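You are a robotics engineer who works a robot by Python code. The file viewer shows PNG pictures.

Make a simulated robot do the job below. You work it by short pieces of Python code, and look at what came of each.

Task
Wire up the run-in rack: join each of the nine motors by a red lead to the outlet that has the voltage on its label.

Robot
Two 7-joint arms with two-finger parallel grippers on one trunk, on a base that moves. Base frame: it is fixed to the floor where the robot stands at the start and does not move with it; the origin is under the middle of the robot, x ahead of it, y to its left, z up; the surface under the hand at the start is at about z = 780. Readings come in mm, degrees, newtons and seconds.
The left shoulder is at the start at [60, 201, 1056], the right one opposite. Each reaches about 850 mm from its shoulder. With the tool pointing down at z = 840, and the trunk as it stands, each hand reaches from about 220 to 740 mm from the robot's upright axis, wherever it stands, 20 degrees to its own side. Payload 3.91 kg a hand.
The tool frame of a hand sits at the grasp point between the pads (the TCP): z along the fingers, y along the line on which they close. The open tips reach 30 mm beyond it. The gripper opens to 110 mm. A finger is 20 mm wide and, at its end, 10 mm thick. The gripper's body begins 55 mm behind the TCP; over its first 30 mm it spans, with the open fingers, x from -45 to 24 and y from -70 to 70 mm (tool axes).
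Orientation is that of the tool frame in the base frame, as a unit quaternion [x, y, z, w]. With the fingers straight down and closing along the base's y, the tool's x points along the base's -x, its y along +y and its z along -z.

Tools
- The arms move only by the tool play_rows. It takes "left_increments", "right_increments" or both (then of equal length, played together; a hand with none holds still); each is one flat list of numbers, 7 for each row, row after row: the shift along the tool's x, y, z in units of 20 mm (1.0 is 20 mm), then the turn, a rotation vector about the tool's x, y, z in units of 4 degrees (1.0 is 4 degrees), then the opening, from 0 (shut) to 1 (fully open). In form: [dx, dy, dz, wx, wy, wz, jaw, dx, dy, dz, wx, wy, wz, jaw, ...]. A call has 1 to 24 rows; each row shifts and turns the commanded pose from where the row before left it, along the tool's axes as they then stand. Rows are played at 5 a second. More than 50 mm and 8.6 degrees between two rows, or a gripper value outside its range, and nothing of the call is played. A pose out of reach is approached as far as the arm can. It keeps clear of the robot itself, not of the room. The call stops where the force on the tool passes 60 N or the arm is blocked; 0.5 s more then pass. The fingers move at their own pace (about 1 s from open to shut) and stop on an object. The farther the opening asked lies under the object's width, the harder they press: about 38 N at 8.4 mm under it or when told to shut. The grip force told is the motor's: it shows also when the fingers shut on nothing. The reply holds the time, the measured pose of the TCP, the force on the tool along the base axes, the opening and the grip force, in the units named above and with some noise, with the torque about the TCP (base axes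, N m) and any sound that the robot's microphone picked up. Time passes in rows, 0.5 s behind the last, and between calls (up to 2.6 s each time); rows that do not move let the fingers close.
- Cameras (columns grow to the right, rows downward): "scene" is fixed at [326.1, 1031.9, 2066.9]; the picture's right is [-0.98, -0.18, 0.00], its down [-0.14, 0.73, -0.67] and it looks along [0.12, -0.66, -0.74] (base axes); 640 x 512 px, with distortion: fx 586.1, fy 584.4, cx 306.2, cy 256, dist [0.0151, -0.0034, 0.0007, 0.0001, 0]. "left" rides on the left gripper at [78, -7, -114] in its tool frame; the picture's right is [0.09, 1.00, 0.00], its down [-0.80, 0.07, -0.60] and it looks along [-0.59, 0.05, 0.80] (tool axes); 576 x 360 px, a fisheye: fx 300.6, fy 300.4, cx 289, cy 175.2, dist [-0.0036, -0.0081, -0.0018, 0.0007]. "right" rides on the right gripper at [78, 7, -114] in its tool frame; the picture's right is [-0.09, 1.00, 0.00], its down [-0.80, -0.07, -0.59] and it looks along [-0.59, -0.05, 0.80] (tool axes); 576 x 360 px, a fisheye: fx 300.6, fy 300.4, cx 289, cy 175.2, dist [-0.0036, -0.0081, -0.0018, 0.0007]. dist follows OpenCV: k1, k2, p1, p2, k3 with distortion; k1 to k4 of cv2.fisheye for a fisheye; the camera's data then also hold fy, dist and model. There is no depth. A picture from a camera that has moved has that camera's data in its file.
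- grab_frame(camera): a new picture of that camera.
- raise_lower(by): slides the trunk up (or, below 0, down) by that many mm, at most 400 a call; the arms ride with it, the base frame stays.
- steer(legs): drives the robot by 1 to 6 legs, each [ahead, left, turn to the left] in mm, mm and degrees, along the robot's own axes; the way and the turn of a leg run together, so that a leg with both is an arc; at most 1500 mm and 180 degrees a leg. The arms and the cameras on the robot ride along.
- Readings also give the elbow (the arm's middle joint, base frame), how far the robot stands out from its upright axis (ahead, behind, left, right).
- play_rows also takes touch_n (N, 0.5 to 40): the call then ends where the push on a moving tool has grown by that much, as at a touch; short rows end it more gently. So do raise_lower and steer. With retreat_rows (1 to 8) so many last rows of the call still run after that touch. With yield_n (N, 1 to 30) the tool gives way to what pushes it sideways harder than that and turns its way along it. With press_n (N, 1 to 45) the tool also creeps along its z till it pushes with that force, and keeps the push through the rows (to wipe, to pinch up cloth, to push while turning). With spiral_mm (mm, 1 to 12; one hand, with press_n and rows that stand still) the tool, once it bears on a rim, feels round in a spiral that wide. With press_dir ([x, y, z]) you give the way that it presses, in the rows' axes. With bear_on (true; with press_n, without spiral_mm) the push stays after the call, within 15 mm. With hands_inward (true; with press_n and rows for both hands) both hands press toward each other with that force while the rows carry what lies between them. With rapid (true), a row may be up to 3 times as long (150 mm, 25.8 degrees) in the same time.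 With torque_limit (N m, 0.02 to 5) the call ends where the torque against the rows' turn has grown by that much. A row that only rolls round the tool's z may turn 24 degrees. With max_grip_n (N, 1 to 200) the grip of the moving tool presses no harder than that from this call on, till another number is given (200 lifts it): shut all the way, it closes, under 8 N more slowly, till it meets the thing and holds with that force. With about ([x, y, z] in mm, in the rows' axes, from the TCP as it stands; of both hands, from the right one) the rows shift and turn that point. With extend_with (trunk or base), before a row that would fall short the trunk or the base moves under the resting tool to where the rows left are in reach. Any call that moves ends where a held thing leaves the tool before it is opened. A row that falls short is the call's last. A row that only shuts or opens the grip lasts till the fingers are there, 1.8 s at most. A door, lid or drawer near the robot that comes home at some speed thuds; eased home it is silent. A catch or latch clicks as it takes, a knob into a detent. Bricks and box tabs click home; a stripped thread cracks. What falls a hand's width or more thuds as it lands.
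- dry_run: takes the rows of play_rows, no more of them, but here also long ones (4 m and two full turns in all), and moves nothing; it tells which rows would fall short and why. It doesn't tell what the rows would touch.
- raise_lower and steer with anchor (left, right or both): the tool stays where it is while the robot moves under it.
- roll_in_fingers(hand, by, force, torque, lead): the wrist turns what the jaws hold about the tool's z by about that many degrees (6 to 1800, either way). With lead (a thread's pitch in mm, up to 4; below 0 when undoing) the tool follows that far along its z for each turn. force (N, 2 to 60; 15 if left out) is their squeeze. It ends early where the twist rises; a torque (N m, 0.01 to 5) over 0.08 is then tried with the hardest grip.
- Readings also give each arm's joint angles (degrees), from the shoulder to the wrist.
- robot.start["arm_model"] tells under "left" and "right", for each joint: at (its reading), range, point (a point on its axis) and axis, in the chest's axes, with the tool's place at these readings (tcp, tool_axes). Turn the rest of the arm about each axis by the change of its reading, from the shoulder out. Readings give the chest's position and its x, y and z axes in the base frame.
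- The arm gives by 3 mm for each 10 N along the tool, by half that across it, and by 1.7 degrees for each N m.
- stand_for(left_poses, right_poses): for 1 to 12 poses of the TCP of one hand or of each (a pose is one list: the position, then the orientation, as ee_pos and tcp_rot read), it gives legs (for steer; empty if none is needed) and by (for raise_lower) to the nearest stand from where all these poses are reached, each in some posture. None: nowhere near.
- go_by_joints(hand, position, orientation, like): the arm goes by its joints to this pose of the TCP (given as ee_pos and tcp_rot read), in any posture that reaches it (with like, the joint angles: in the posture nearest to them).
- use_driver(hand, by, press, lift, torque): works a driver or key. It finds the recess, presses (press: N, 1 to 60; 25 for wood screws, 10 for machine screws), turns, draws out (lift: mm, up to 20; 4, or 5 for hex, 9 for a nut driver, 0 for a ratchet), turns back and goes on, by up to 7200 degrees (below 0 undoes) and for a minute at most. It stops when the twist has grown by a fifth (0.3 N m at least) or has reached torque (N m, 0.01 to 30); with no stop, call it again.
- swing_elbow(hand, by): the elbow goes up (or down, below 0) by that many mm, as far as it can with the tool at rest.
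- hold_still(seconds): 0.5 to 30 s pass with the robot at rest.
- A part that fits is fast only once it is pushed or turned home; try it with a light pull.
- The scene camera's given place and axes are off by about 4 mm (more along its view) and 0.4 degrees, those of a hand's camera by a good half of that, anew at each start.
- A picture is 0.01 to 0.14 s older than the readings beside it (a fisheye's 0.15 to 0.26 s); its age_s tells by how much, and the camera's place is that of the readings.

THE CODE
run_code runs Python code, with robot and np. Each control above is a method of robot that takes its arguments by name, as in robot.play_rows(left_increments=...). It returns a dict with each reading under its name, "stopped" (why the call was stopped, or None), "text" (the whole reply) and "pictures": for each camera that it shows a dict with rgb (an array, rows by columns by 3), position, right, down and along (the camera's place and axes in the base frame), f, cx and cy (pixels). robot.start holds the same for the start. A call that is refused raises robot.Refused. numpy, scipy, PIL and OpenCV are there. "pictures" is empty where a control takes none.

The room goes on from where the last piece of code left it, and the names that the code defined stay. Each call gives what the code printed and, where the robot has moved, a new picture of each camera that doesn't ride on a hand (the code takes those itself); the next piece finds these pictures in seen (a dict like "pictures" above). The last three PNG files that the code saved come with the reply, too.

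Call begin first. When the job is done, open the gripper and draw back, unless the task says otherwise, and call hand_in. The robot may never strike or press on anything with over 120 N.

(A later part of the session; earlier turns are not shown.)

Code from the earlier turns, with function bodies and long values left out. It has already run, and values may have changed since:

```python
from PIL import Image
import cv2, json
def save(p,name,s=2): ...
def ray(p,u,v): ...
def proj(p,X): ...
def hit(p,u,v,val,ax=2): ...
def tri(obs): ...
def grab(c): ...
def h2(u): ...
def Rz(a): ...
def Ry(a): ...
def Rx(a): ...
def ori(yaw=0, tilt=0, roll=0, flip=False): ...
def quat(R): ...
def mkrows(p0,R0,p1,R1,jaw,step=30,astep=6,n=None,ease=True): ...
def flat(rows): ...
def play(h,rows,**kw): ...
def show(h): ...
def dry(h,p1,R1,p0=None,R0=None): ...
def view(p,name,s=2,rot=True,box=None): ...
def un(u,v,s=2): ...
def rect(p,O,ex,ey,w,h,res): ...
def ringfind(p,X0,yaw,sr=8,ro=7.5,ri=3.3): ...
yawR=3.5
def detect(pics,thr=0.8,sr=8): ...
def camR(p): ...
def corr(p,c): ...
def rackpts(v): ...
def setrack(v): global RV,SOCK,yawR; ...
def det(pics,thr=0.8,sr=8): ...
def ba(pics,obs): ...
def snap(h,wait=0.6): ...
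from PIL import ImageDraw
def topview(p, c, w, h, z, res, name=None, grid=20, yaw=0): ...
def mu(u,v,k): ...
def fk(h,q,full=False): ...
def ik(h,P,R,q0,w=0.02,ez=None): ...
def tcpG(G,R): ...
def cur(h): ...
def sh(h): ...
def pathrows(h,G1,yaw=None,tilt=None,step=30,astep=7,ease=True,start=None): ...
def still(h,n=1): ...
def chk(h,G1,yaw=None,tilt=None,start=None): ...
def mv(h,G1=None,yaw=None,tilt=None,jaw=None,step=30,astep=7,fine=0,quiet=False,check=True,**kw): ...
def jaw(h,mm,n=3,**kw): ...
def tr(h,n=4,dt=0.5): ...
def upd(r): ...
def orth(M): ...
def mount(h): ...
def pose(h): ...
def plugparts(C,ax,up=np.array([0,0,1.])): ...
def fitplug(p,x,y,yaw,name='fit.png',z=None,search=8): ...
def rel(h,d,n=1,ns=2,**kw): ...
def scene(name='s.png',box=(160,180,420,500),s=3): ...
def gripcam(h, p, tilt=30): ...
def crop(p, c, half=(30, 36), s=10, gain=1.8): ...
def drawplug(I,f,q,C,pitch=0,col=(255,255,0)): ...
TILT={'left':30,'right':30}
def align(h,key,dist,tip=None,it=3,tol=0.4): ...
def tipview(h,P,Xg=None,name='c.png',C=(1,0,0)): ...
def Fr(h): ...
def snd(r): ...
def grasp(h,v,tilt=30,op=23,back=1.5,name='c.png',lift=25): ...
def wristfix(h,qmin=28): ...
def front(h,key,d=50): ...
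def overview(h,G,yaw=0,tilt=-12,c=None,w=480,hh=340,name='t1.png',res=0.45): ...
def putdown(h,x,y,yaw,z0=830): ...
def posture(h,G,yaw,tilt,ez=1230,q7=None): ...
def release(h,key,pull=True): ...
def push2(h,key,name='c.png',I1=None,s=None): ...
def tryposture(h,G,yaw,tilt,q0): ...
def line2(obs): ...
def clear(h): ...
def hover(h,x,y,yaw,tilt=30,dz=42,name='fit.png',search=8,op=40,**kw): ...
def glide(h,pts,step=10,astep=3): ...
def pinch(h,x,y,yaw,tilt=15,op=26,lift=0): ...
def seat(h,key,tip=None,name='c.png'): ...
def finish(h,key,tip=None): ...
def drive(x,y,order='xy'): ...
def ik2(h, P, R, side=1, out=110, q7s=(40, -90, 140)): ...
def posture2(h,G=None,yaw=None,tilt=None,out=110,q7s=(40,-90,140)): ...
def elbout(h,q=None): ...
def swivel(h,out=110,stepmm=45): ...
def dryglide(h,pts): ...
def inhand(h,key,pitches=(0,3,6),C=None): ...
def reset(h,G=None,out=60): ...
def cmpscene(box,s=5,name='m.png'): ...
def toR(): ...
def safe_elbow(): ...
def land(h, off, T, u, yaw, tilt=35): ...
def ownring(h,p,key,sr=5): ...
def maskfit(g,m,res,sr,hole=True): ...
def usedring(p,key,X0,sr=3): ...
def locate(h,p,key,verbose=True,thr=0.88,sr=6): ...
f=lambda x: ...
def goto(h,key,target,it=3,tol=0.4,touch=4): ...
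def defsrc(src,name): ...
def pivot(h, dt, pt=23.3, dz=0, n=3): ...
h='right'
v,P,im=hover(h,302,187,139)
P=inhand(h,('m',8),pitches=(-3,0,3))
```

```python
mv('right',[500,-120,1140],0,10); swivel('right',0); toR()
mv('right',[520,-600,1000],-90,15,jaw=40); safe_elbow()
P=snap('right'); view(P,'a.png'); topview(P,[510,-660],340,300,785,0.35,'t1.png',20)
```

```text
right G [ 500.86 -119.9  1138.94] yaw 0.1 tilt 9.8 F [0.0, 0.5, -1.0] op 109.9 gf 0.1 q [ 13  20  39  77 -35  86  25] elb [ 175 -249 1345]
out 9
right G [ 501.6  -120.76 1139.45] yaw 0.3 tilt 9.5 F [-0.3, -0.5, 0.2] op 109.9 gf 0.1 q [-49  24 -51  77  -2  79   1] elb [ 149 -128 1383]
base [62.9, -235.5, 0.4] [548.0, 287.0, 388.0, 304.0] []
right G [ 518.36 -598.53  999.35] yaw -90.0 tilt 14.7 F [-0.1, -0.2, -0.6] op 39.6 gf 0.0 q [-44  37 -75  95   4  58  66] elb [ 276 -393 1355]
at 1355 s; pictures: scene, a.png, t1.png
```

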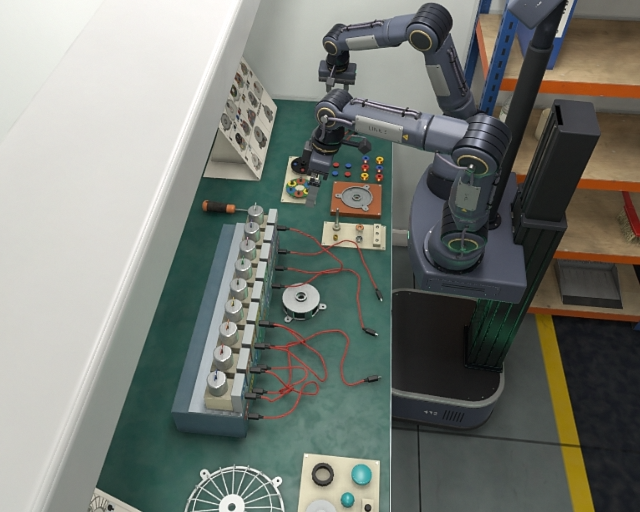

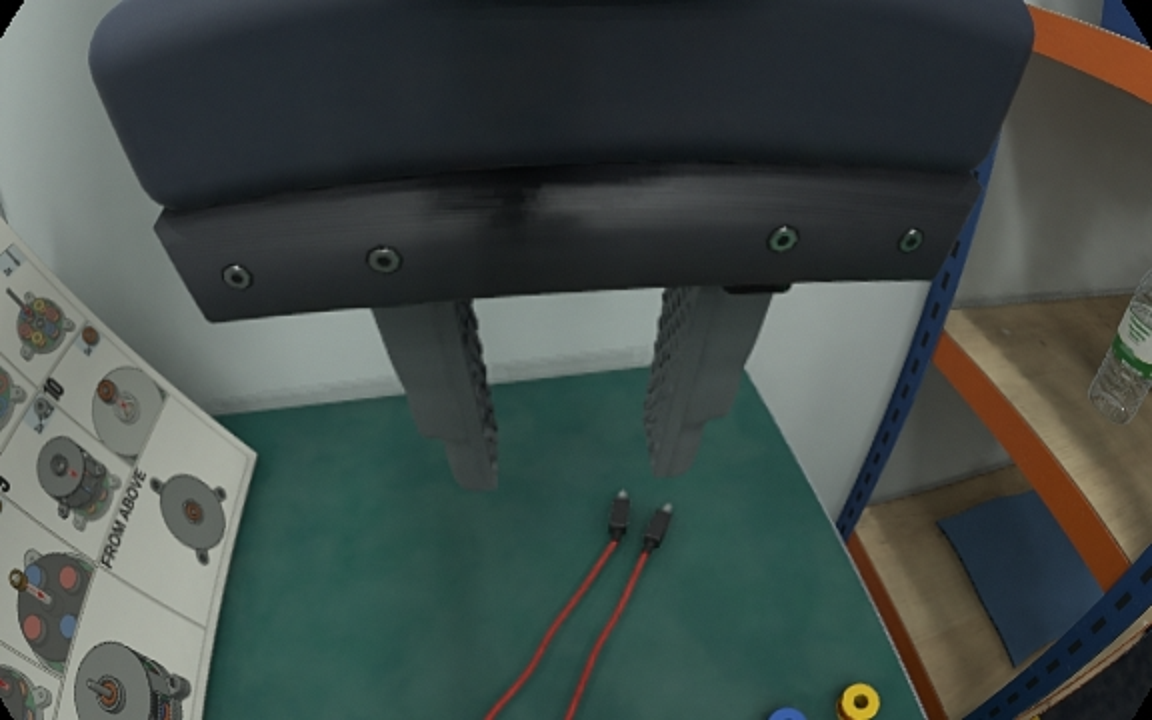

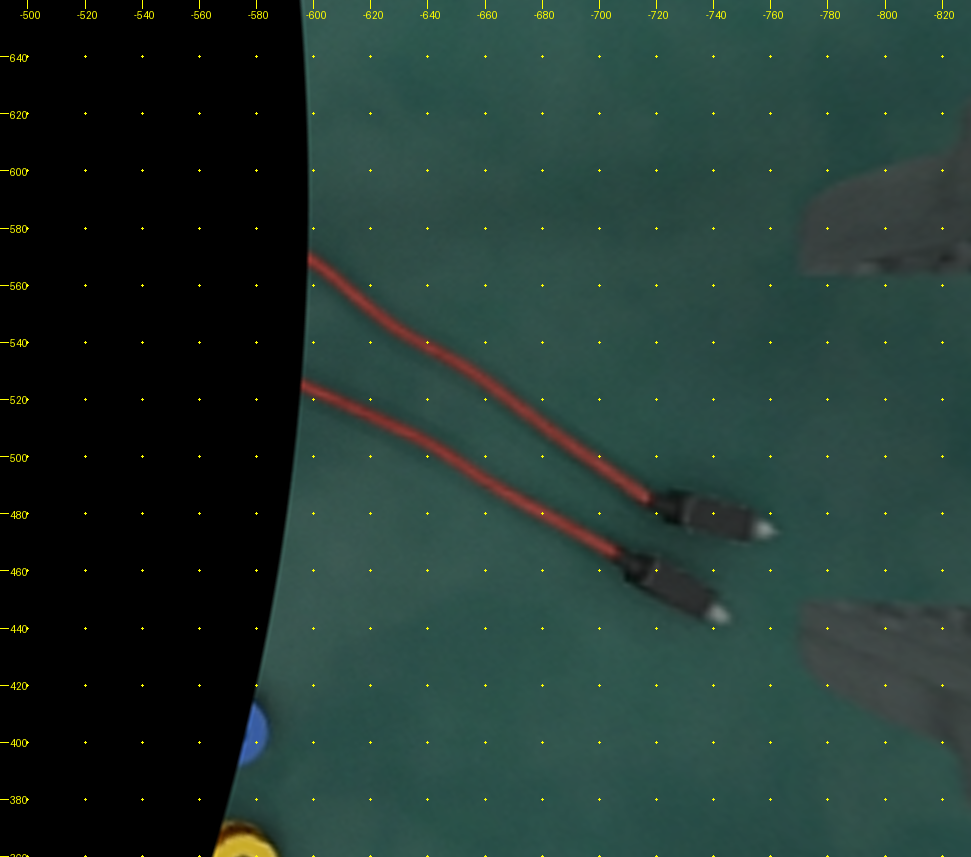

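```python
h='right'
mv(h,[479,-739,900],-103,30,jaw=40); safe_elbow()
v,P,im=hover(h,479,-739,-103); safe_elbow(); view(P,'a.png')
```

```text
right G [ 479.61 -739.97  899.94] yaw -103.0 tilt 30.3 F [-0.9, -1.1, -0.1] op 39.6 gf 0.0 q [-23  52 -74  99   6  37  71] elb [ 370 -408 1286]
right G [ 477.2  -743.88  829.87] yaw -103.1 tilt 29.9 F [-0.4, -0.7, 0.9] op 39.6 gf 0.1 q [-15  58 -66  99   9  28  72] elb [ 403 -427 1249]
plug [ 478.67 -740.08 -104.86] score 394
at 1359 s; pictures: scene, fit.png, a.png
```

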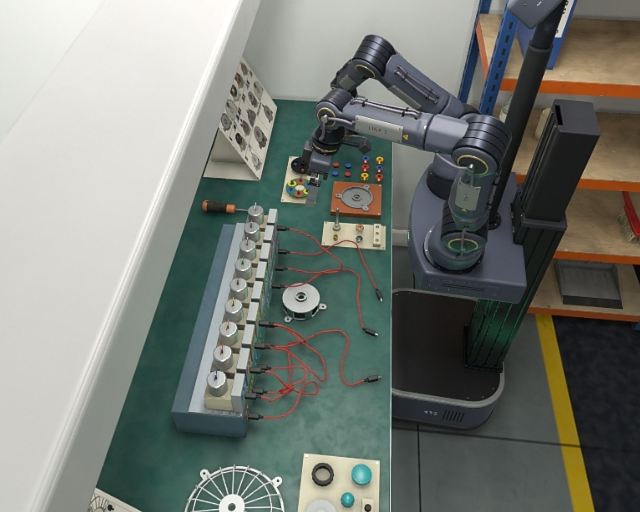

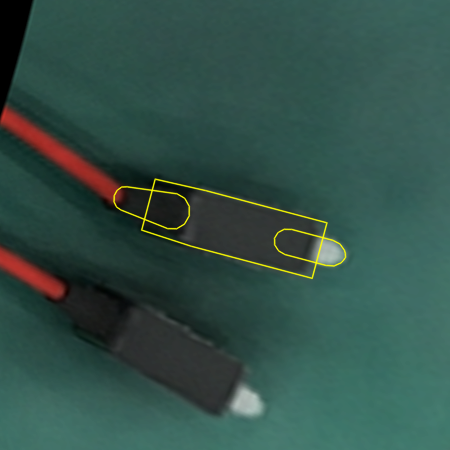

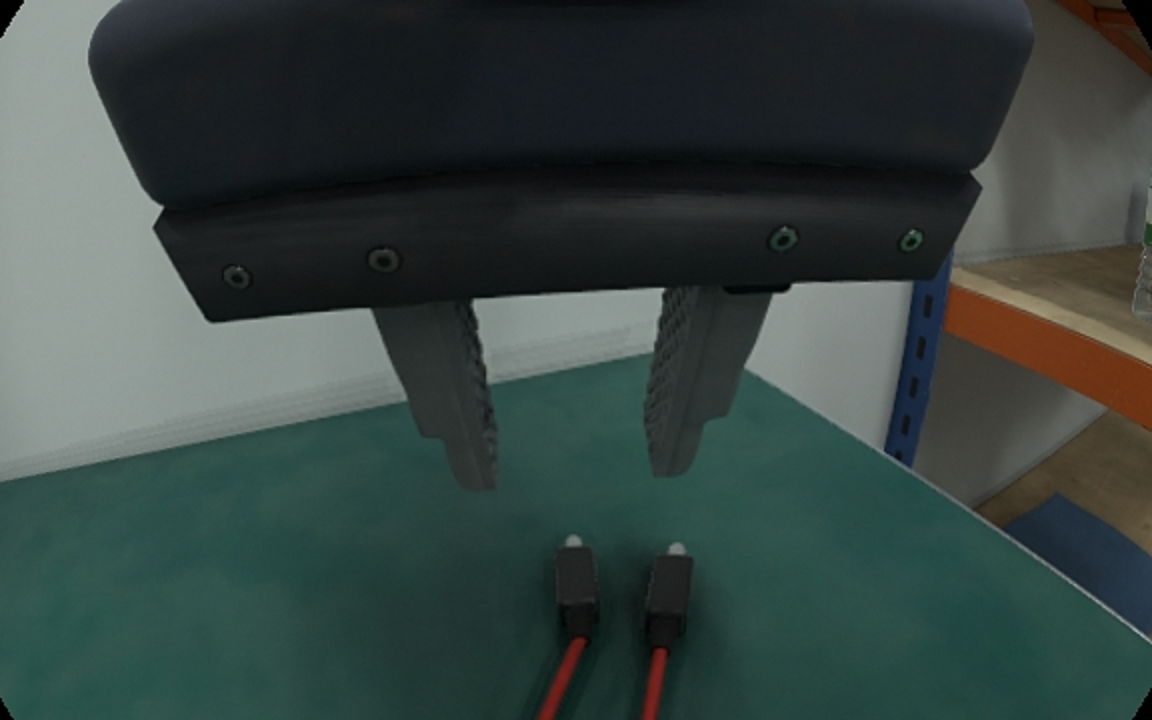

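```python
P=grasp(h,v,op=20,back=0.5); safe_elbow()
glide(h,[([520,-710,950],-90,32),([590,-680,1100],-65,42)],step=12,astep=4); safe_elbow()
glide(h,[([640,-655,1310],-35,52)],step=8); safe_elbow()
glide(h,[([645,-640,1345],-35,52)],step=8); safe_elbow()
upd(robot.hold_still(seconds=1.5))
```

```text
STOPPED: stopped in row 6 (right hand): the force on the tool changed by as much as was asked; the commanded pose now l
touch z 785.8 opening 10.5
right G [ 590.58 -679.17 1098.69] yaw -65.1 tilt 42.4 F [-0.1, 0.3, -1.8] op 10.5 gf 38.1 q [-48  39 -83  90 -11  42  51] elb [ 269 -379 1357]
right G [ 640.48 -655.34 1308.63] yaw -34.9 tilt 51.5 F [-0.5, 0.8, -0.7] op 10.5 gf 38.1 q [-53  21 -74  64 -15  54  20] elb [ 200 -454 1383]
right G [ 643.96 -640.9  1346.7 ] yaw -35.1 tilt 52.0 F [-0.1, 0.4, -0.3] op 10.5 gf 37.6 q [-50  23 -72  55 -13  61  19] elb [ 211 -449 1384]
at 1385 s; pictures: scene, c.png
```

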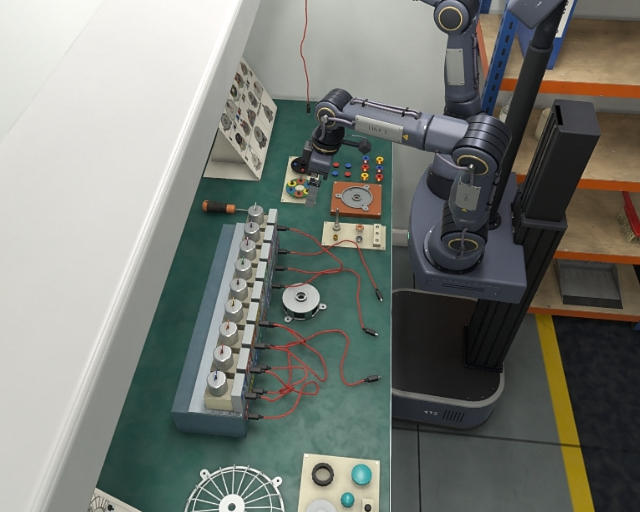

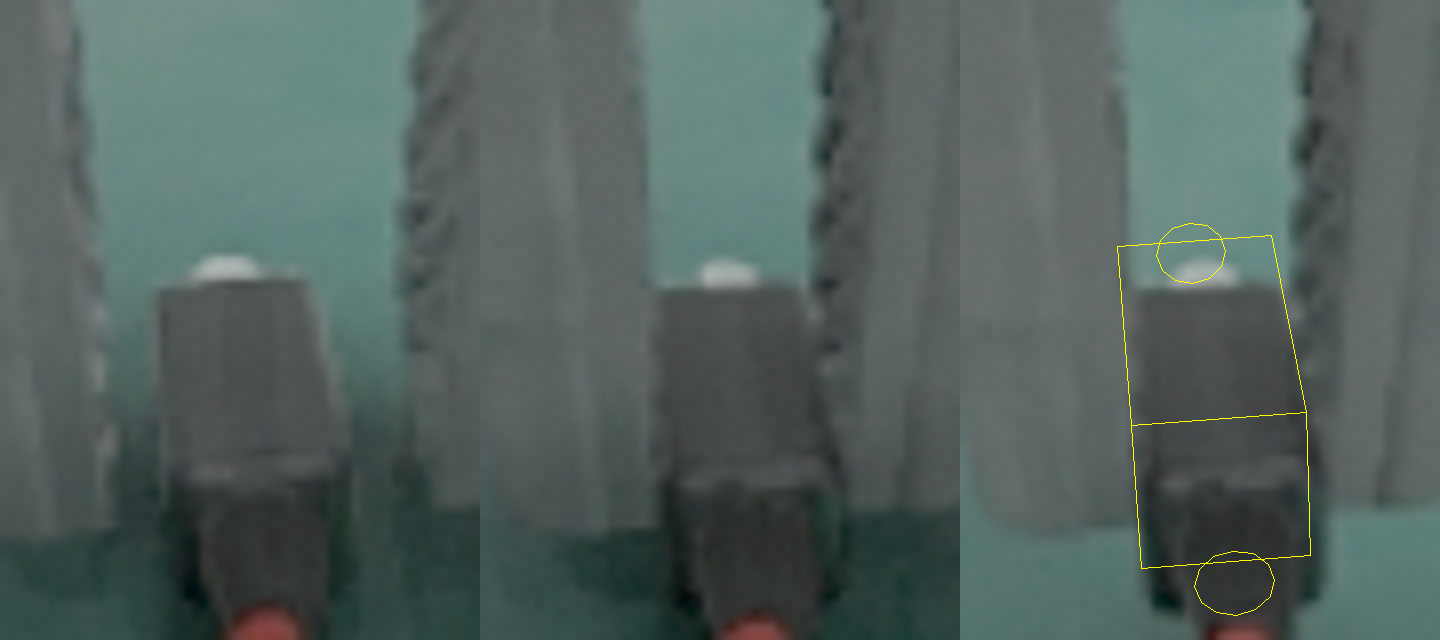

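```python
drive(62,-90,'yx'); glide('right',[([560,-400,1350],-15,52)]); drive(0,80)
mv('right',[365,190,1290],-15,35); upd(robot.hold_still(seconds=2))
P=snap(h); q=gripcam(h,P,30); ims=[]
for C in [(-5.5,-0.5,0),(-2.5,-0.5,-1.8),(0.5,-0.5,-3.6)]:
    I,f,g=crop(P,proj(q,[0,0,0]),half=(22,42),s=9,gain=2.2); drawplug(I,f,q,C,0); ims.append(I)
Image.fromarray(np.hstack(ims)).save('c.png'); sh('left')
```

```text
base [67.0, -91.2, 0.3] [590.0, 287.0, 388.0, 425.0] []
right G [ 561.17 -400.36 1348.79] yaw -15.2 tilt 51.8 F [0.3, -0.1, 0.4] op 10.5 gf 38.2 q [-119   13 -117   76  -21   60   15] elb [  86 -341 1386]
base [-0.8, 76.7, 0.3] [505.0, 287.0, 388.0, 350.0] []
right G [ 365.54  188.47 1290.78] yaw -15.0 tilt 34.8 F [0.2, 0.1, 0.0] op 10.5 gf 38.8 q [-95  44 -60  54  -6  94  54] elb [  39   13 1365]
left G [ 428.44  297.47 1119.4 ] yaw -0.1 tilt 10.2 F [-0.3, 0.7, -0.1] op 109.2 gf 0.1 q [  0   6  16  94 -24  77  19] elb [  92  396 1369]
at 1400 s; pictures: scene, c.png
```

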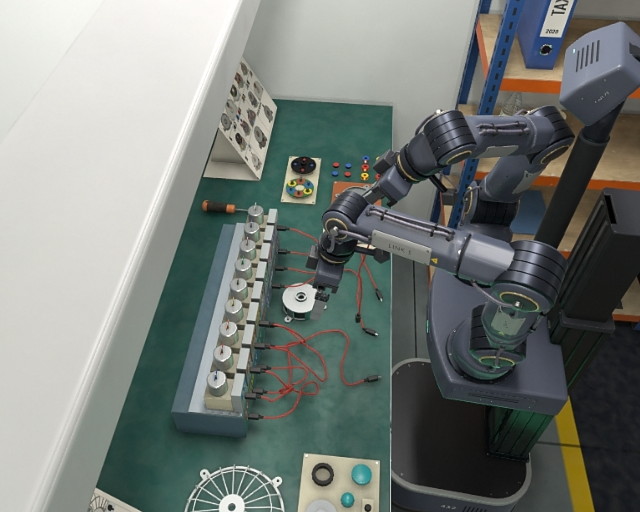

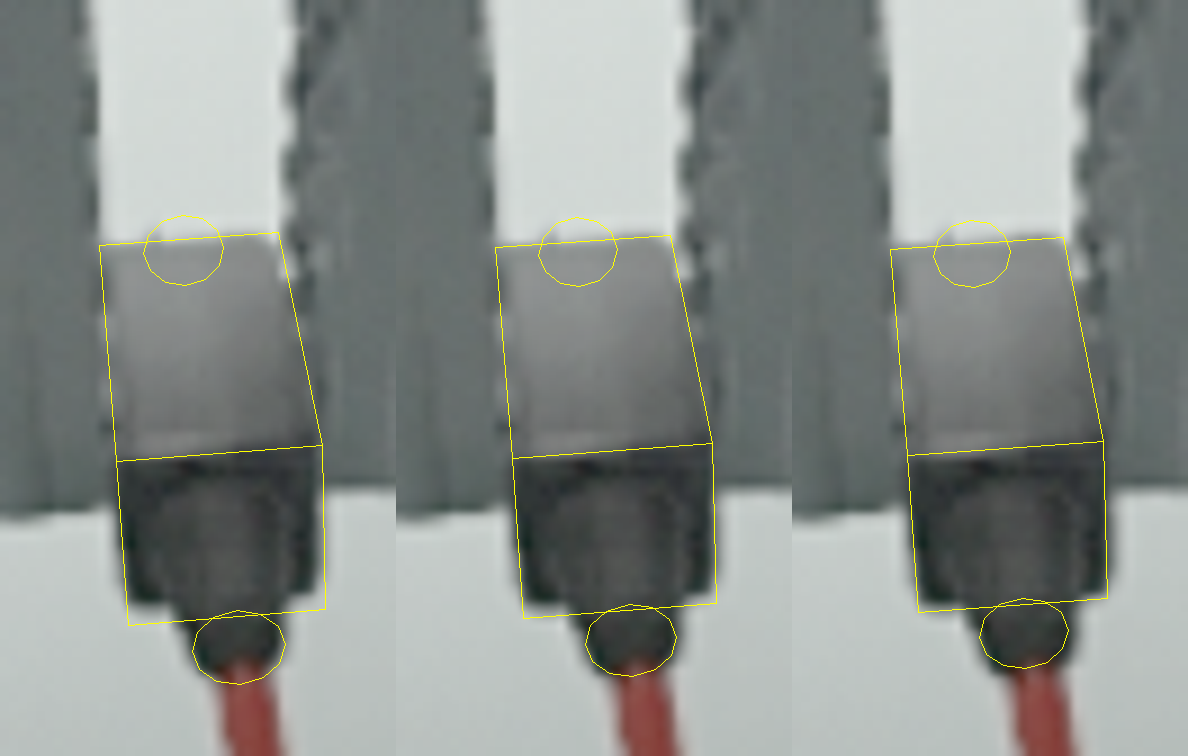

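```python
mv('left',[380,470,1050],-90,25)
PL=snap('left'); view(PL,'a.png',rot=False)
scene('b.png',(300,260,420,400),6)
print(proj(PL,[318,208,882]))
```

```text
left G [ 380.85  467.46 1050.2 ] yaw -90.0 tilt 25.2 F [-0.4, -0.5, -0.7] op 109.2 gf 0.1 q [  26   12   -6   85    5   86 -123] elb [ 122  421 1353]
[239.85 142.5 ]
at 1407 s; pictures: scene, a.png, b.png
```

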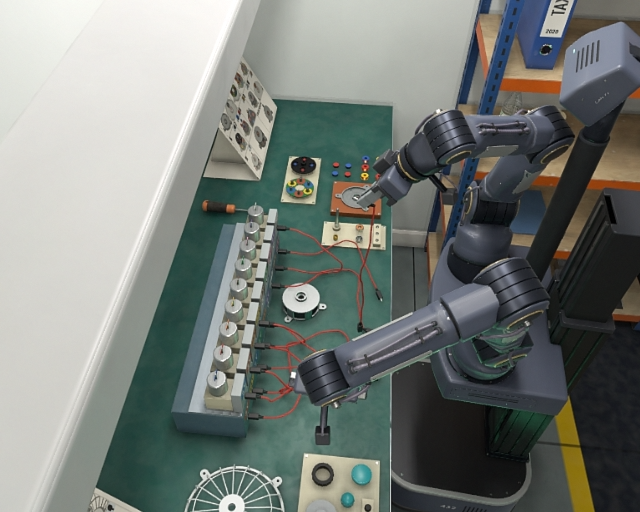

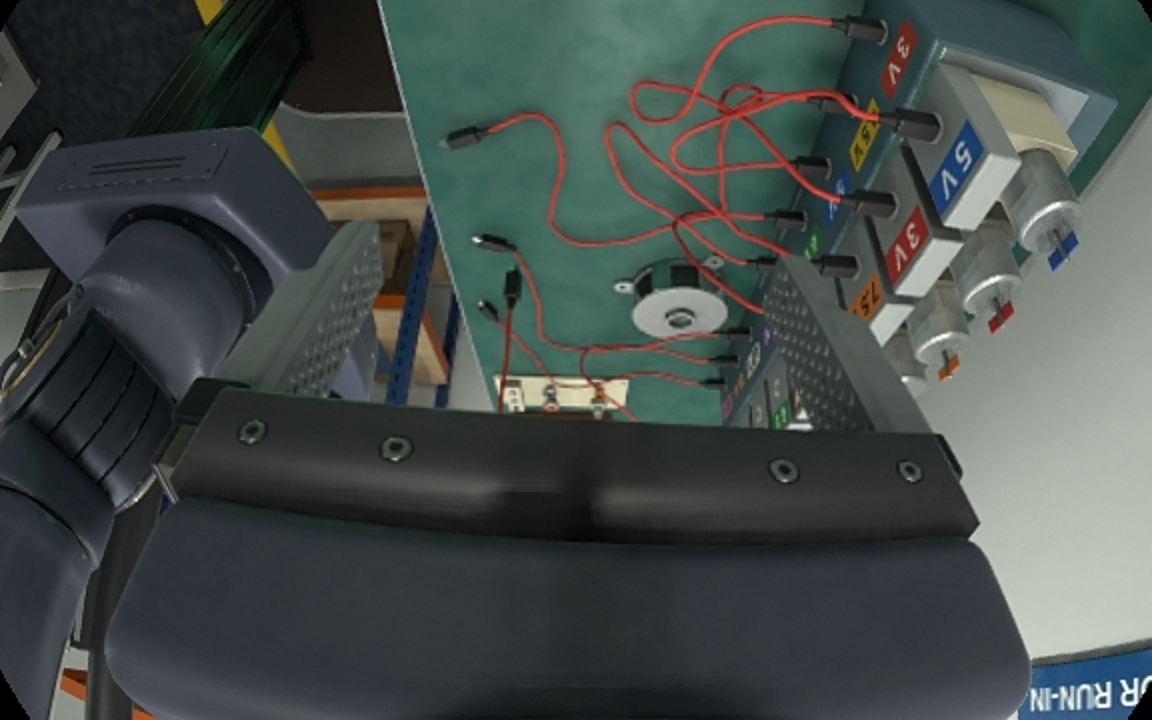

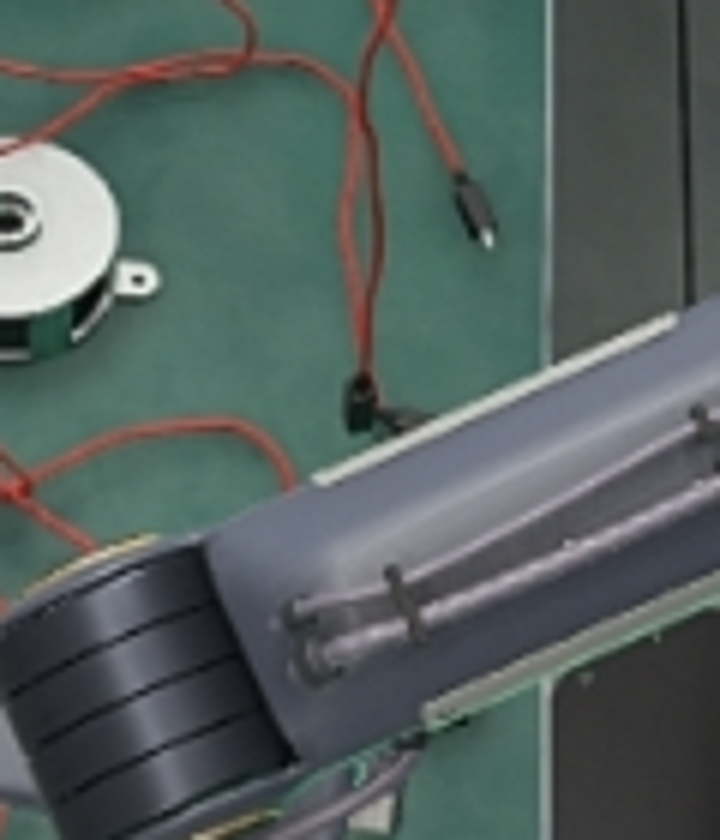

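```python
PS=grab('scene')
X,e=tri([(PL,512/2,285/2),(PS,300+360/6-0.5,260+408/6-0.5)]); print(X,e,X-cur('right')[0])
P2=snap('left'); view(P2,'a.png',s=5,rot=False,box=(200,90,320,210))
```

```text
[345.16 179.46 861.11] [3.75, 3.75] [ -20.52   -9.64 -430.52]
at 1408 s; pictures: scene, a.png
```

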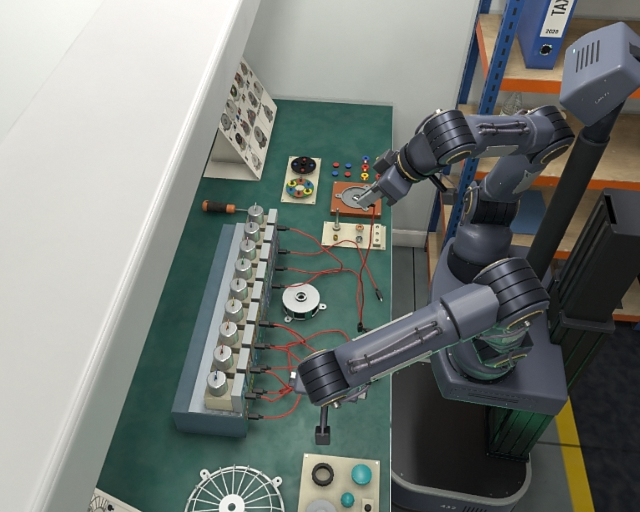

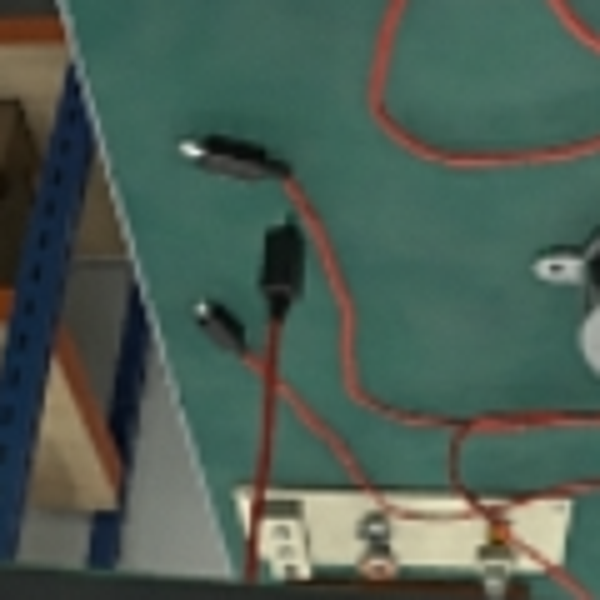

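```python
print(hit(PL,256,142.5,879)-cur('right')[0], hit(PS,359.5,327.5,879)-cur('right')[0])
mv('left',[380,480,1080],-60,15,quiet=True)
land('right',np.array([-23,14,-412.]),[305,205],[0.9,-0.42],-15)
glide('right',[([505,110,1010],-10,30),([520,120,920],0,30)],step=8); swivel('right',130)
```

```text
[ -22.21   17.46 -412.63] [ -17.14    2.37 -412.63]
right G [ 306.44  201.67 1247.74] yaw -15.3 tilt 35.1 F [-0.6, 0.1, -0.6] op 10.5 gf 37.5 q [-104   40  -53   68  -13   90   67] elb [   3  -17 1370]
right G [ 436.46  139.52 1124.13] yaw -15.0 tilt 31.3 F [-0.4, -0.5, 0.0] op 10.5 gf 38.4 q [-87  39 -51  87 -13  62  60] elb [  68  -11 1374]
right G [519.44 120.64 919.51] yaw -0.2 tilt 29.7 F [-0.5, 0.2, 0.9] op 10.5 gf 38.0 q [-62  53 -38  98 -11  24  46] elb [ 184   34 1330]
out 122
right G [518.5  119.77 919.38] yaw -0.2 tilt 29.5 F [0.4, 0.2, 0.1] op 10.5 gf 38.0 q [-22  47  19  98 -74  48  88] elb [ 288 -112 1302]
at 1434 s; pictures: scene
```

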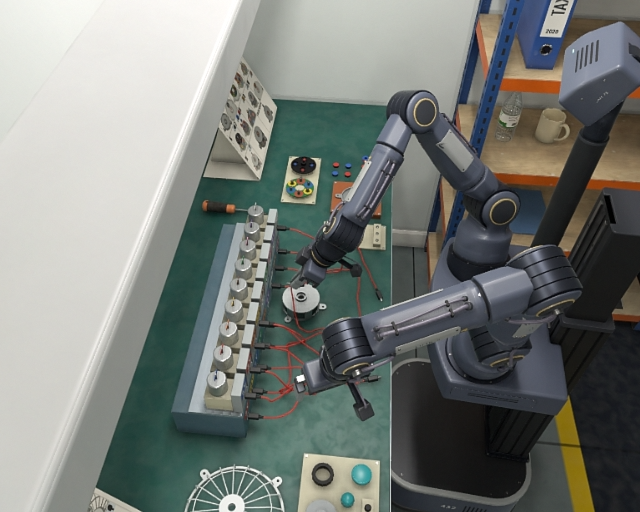

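```python
print(chk('left',[490,235,965],-90,45))
mv('left',[450,380,1030],-90,40,quiet=True)
mv('left',[490,235,965],-90,45,step=15)
PL=snap('left'); view(PL,'a.png')
def sideview(PL,h,Cs,name='c.png',s=10):
    G,y,t=cur(h); Rg=pose(h)[1]@ori(0,TILT[h]).T
    ims=[]
    for C,pt in Cs:
        I,f,g=crop(PL,proj(PL,G),half=(40,24),s=s,gain=2.0); d=ImageDraw.Draw(I)
        R=pose(h)[1]
        fin=[G+R@np.array([a,16,b]) for a,b in [(-10,-30),(-10,0),(10,0),(10,-30)]]
        d.line([tuple(x) for x in f(proj(PL,np.array(fin)))],fill=(0,255,255))
        if C is not None:
            box,cone,pin=plugparts(np.array(C,float),Ry(-pt)[:,0])
            for Q in (box,cone,pin):
                uv=f(proj(PL,G+Q@Rg.T)); H=cv2.convexHull(uv.astype(np.float32))[:,0]
                d.line([tuple(x) for x in np.vstack([H,H[:1]])],fill=(255,255,0))
        ims.append(I)
    Image.fromarray(np.vstack(ims)).save(name)
sideview(PL,'right',[(None,0),((0,-0.5,-3.6),0)])
```

```text
every row is in reach
left G [490.7  236.84 965.08] yaw -90.0 tilt 45.0 F [-0.8, 0.2, -0.7] op 109.2 gf 0.0 q [  15   32    6   91   24   64 -113] elb [ 233  425 1307]
at 1440 s; pictures: scene, a.png, c.png
```

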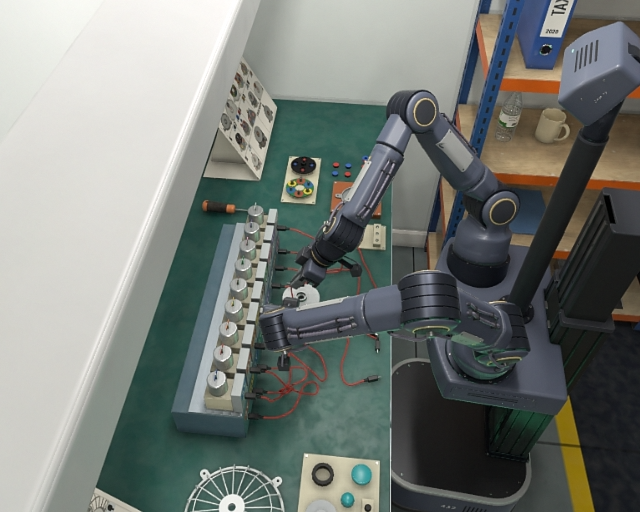

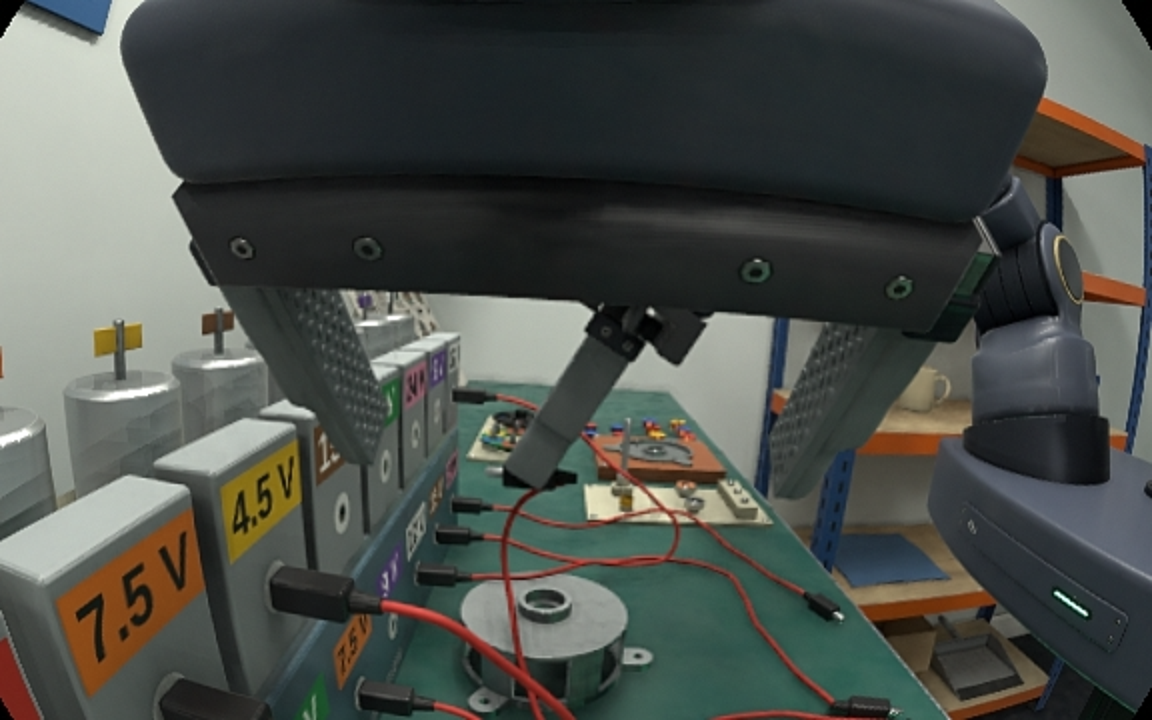

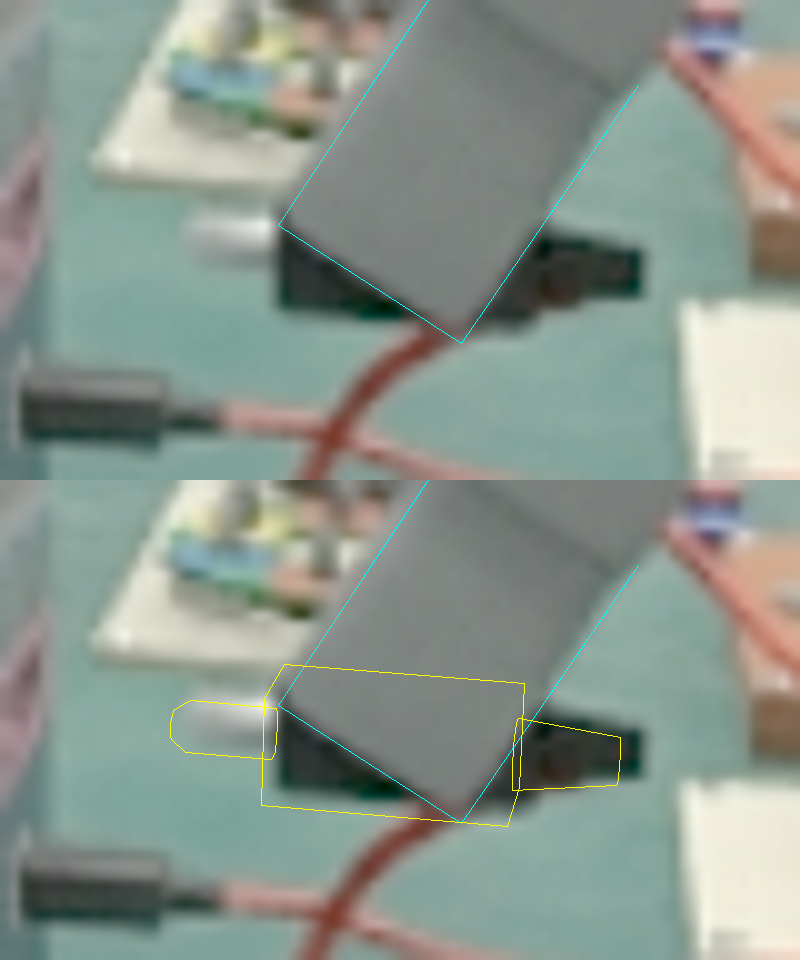

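```python
mv('left',[450,300,1000],-90,20,step=15)
PL=snap('left'); view(PL,'a.png')
mv('left',[400,480,1100],-30,10,quiet=True)
scene('b.png',(250,230,400,400),6)
P=snap('right'); view(P,'c.png')
```

```text
left G [ 448.66  300.24 1000.07] yaw -89.7 tilt 20.3 F [0.1, 0.1, -0.5] op 109.2 gf 0.1 q [  4  18  -2  96   1  65 -96] elb [ 161  396 1354]
at 1447 s; pictures: scene, a.png, b.png, c.png
```

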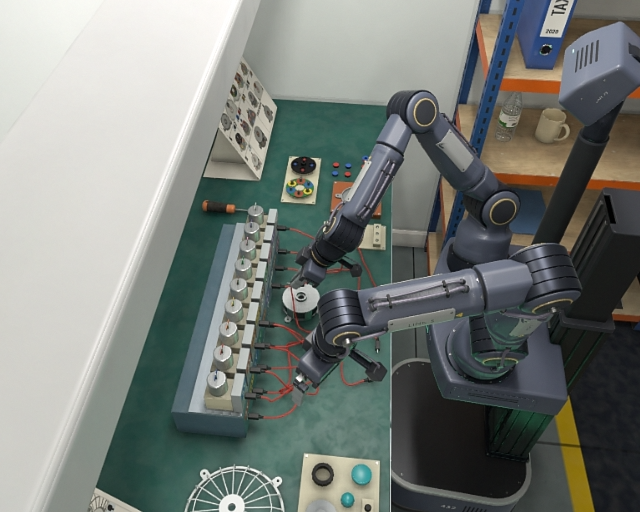

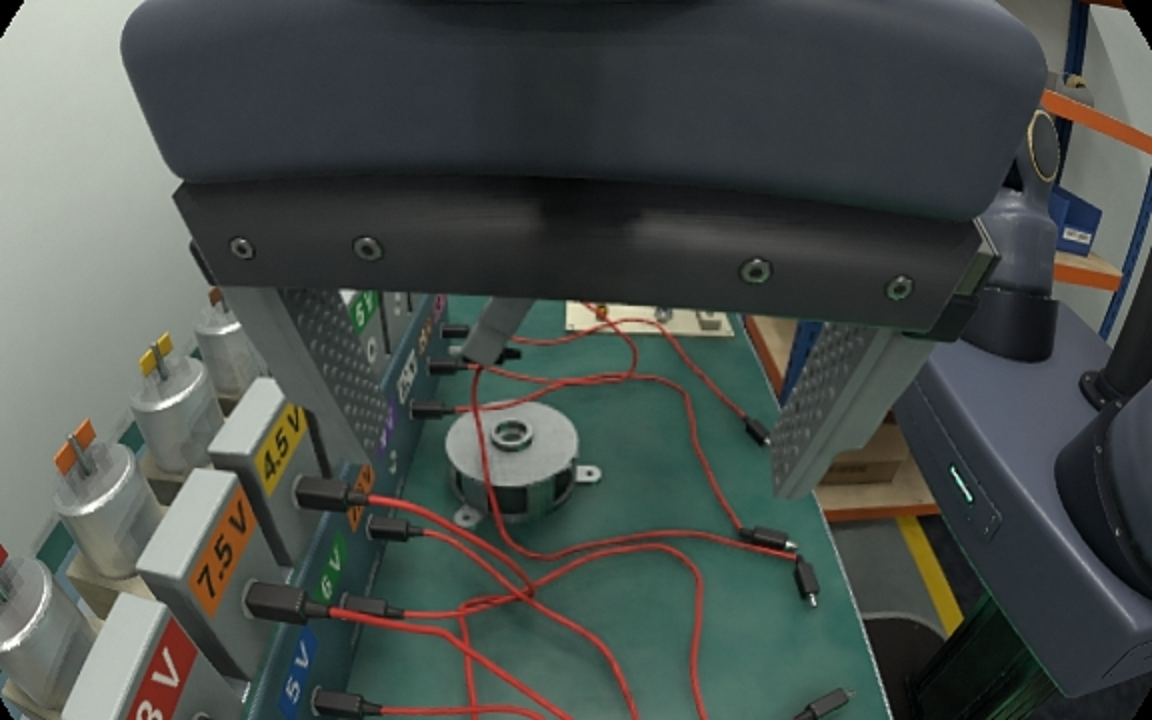

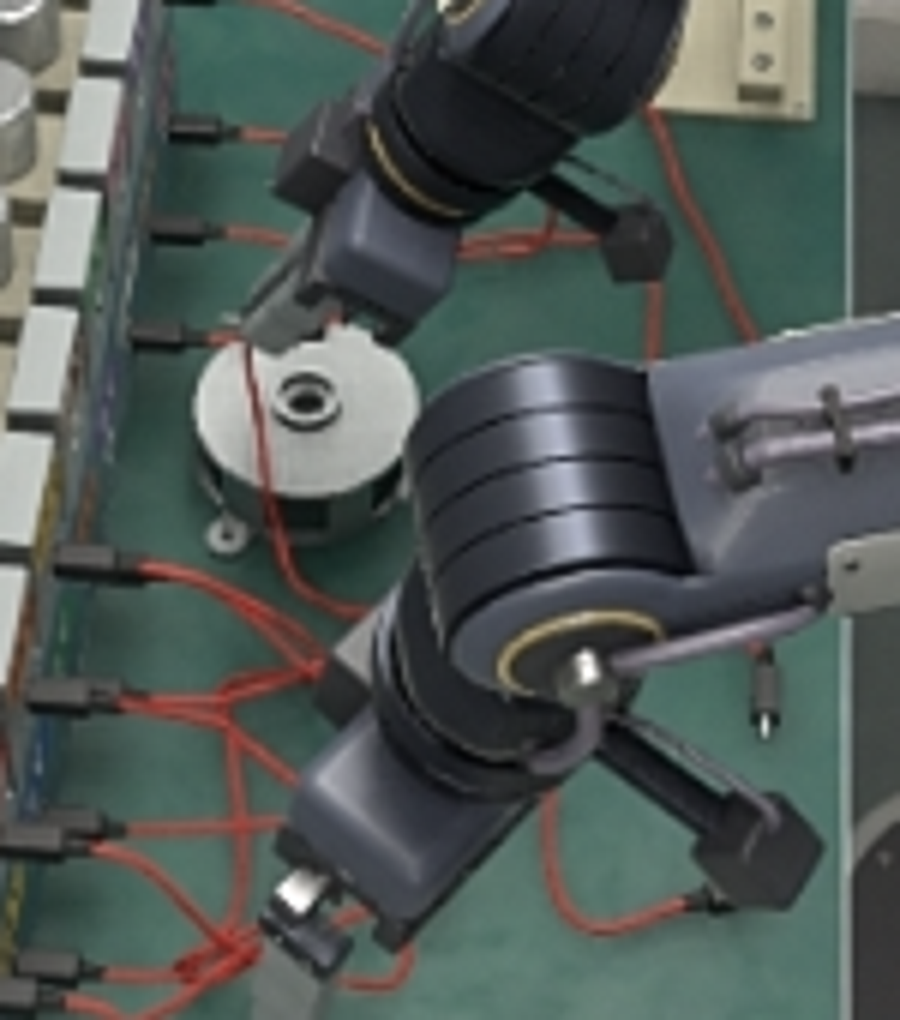

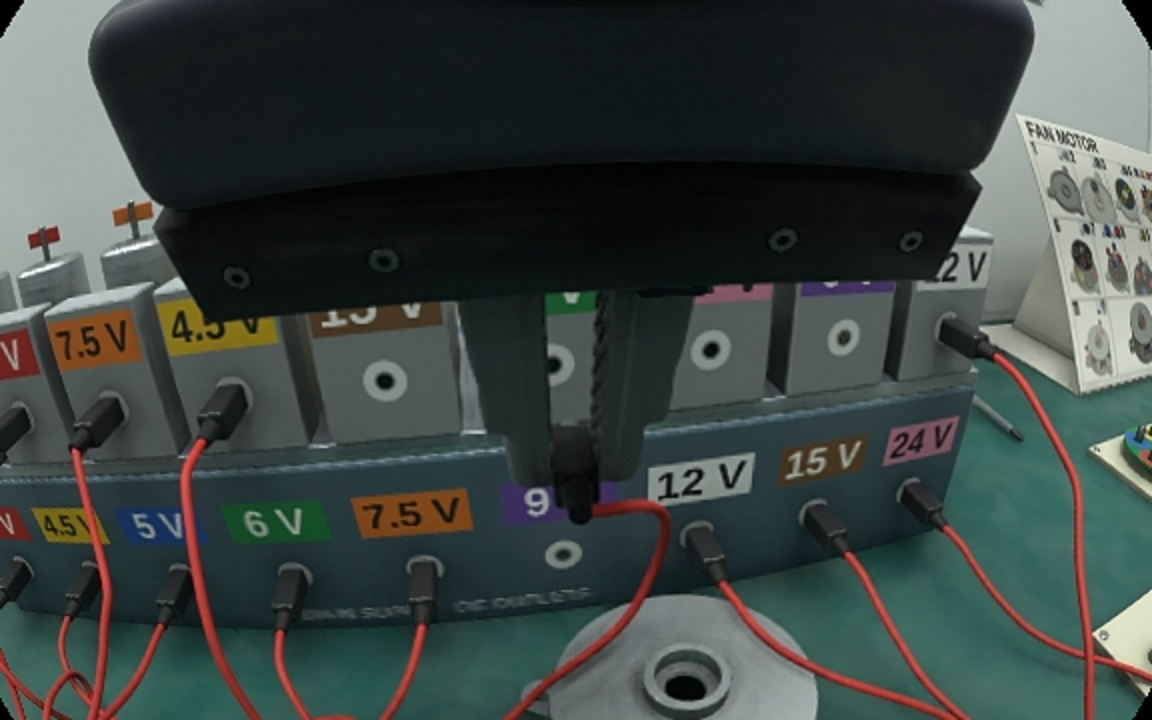

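```python
h='right'
glide(h,[([490,115,1100],0,30)],step=10)
glide(h,[([425,50,1020],10,30),([395,25,940],20,30),([385,20,870],25,30)],step=8)
scene('b.png',(250,230,400,400),6)
P=snap('right'); view(P,'a.png')
```

```text
right G [ 490.19  114.69 1099.43] yaw -0.1 tilt 30.3 F [0.2, 0.6, 0.0] op 10.5 gf 38.3 q [-24  31  29  90 -55  67  69] elb [ 216 -156 1354]
right G [384.26  19.6  868.79] yaw 25.2 tilt 30.0 F [0.2, 0.2, 0.0] op 10.5 gf 38.2 q [  -5   32   20  138 -116   28  103] elb [ 239 -205 1329]
at 1461 s; pictures: scene, b.png, a.png
```

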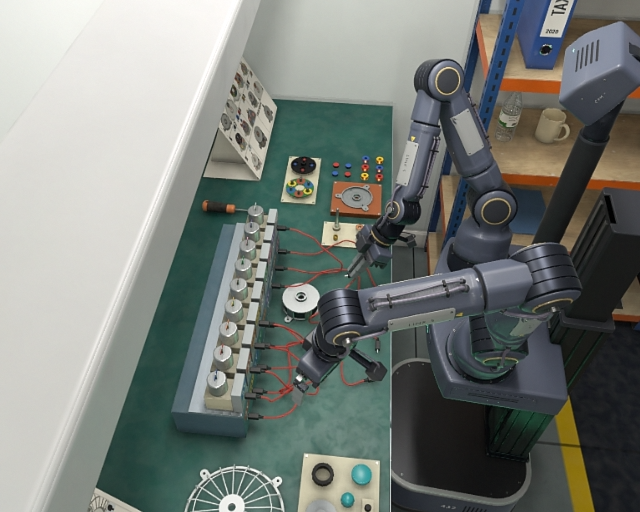

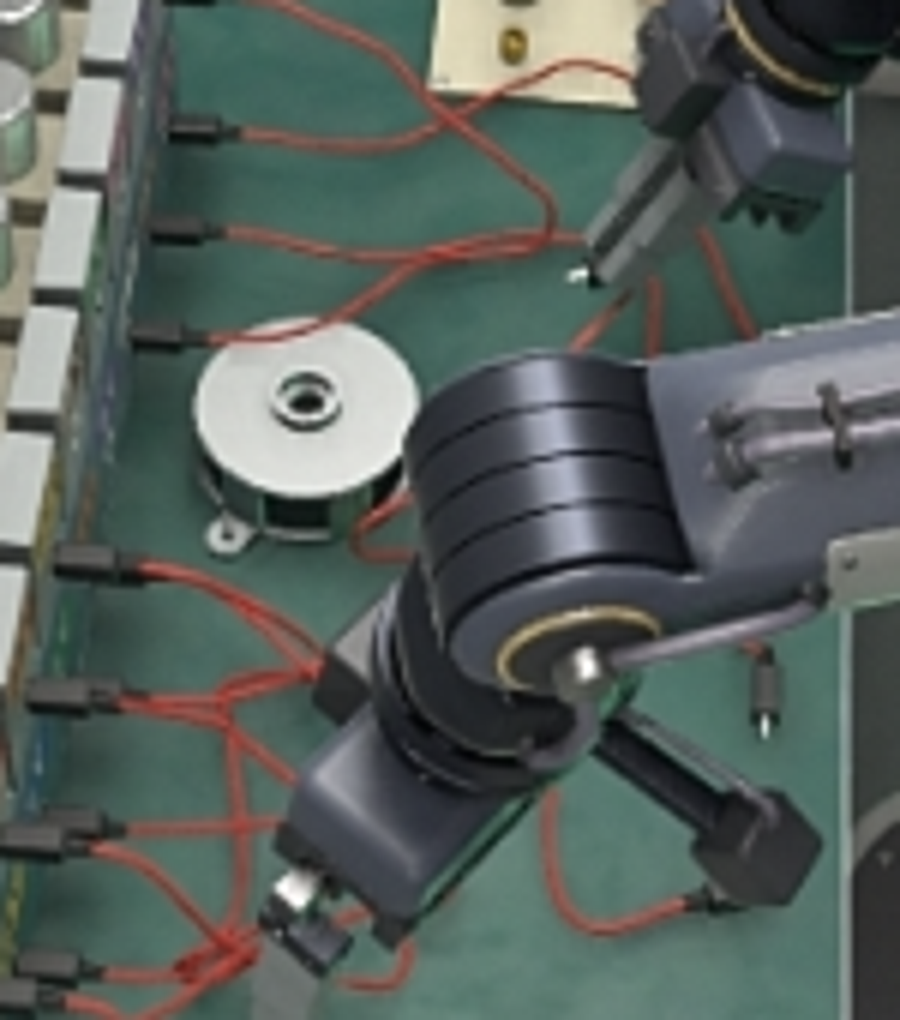

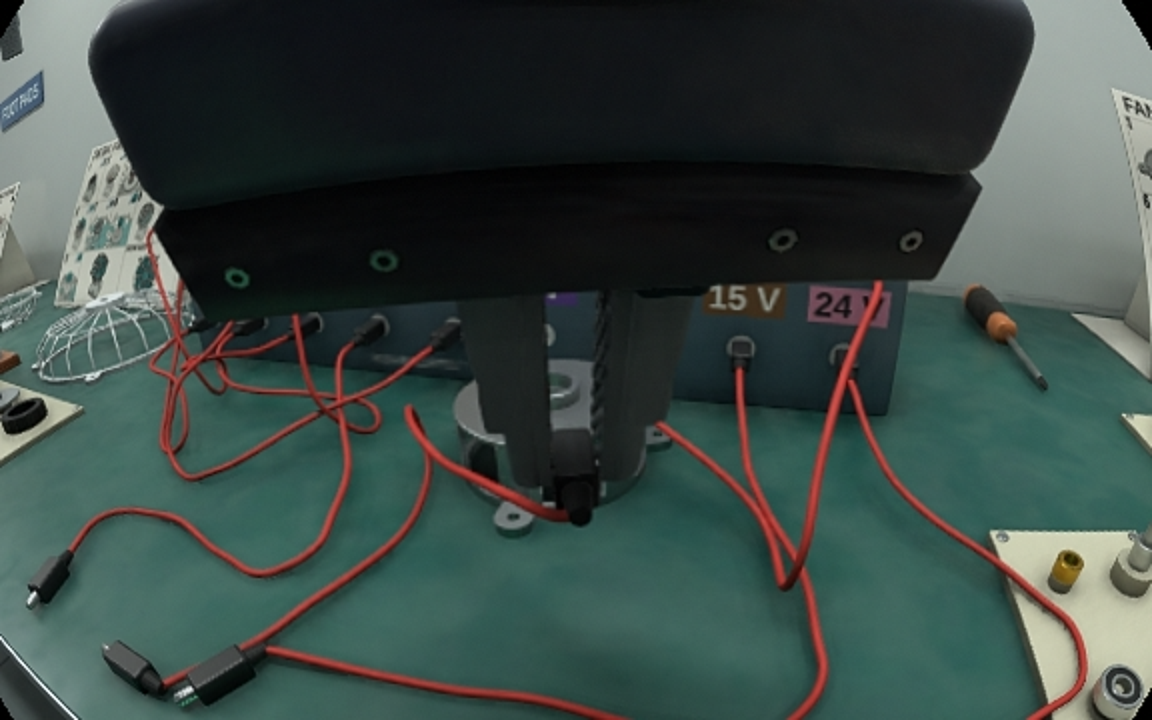

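```python
glide(h,[([460,10,885],15,30),([525,50,885],8,30),([548,118,858],yawR,30)],step=8)
P=inhand(h,('o',5),pitches=(0,3,6),C=(-1.8,-0.5,-2.4)); view(P,'a.png')
scene('b.png',(250,230,400,400),6)
```

```text
right G [549.94 119.45 858.03] yaw 4.6 tilt 30.0 F [0.7, -0.6, -0.1] op 10.5 gf 38.0 q [-19  56  16  95 -83  40  88] elb [ 322 -101 1266]
['o3', 'o4', 'o6', 'o7'] shift [ 0.58 -0.59  0.36] res [ 0.1  0.1 -0.4  0.3  0.5 -0.2 -0.4  0.1] sock in grip [ 40.87   0.2  -38.99]
at 1468 s; pictures: scene, c.png, a.png, b.png
```

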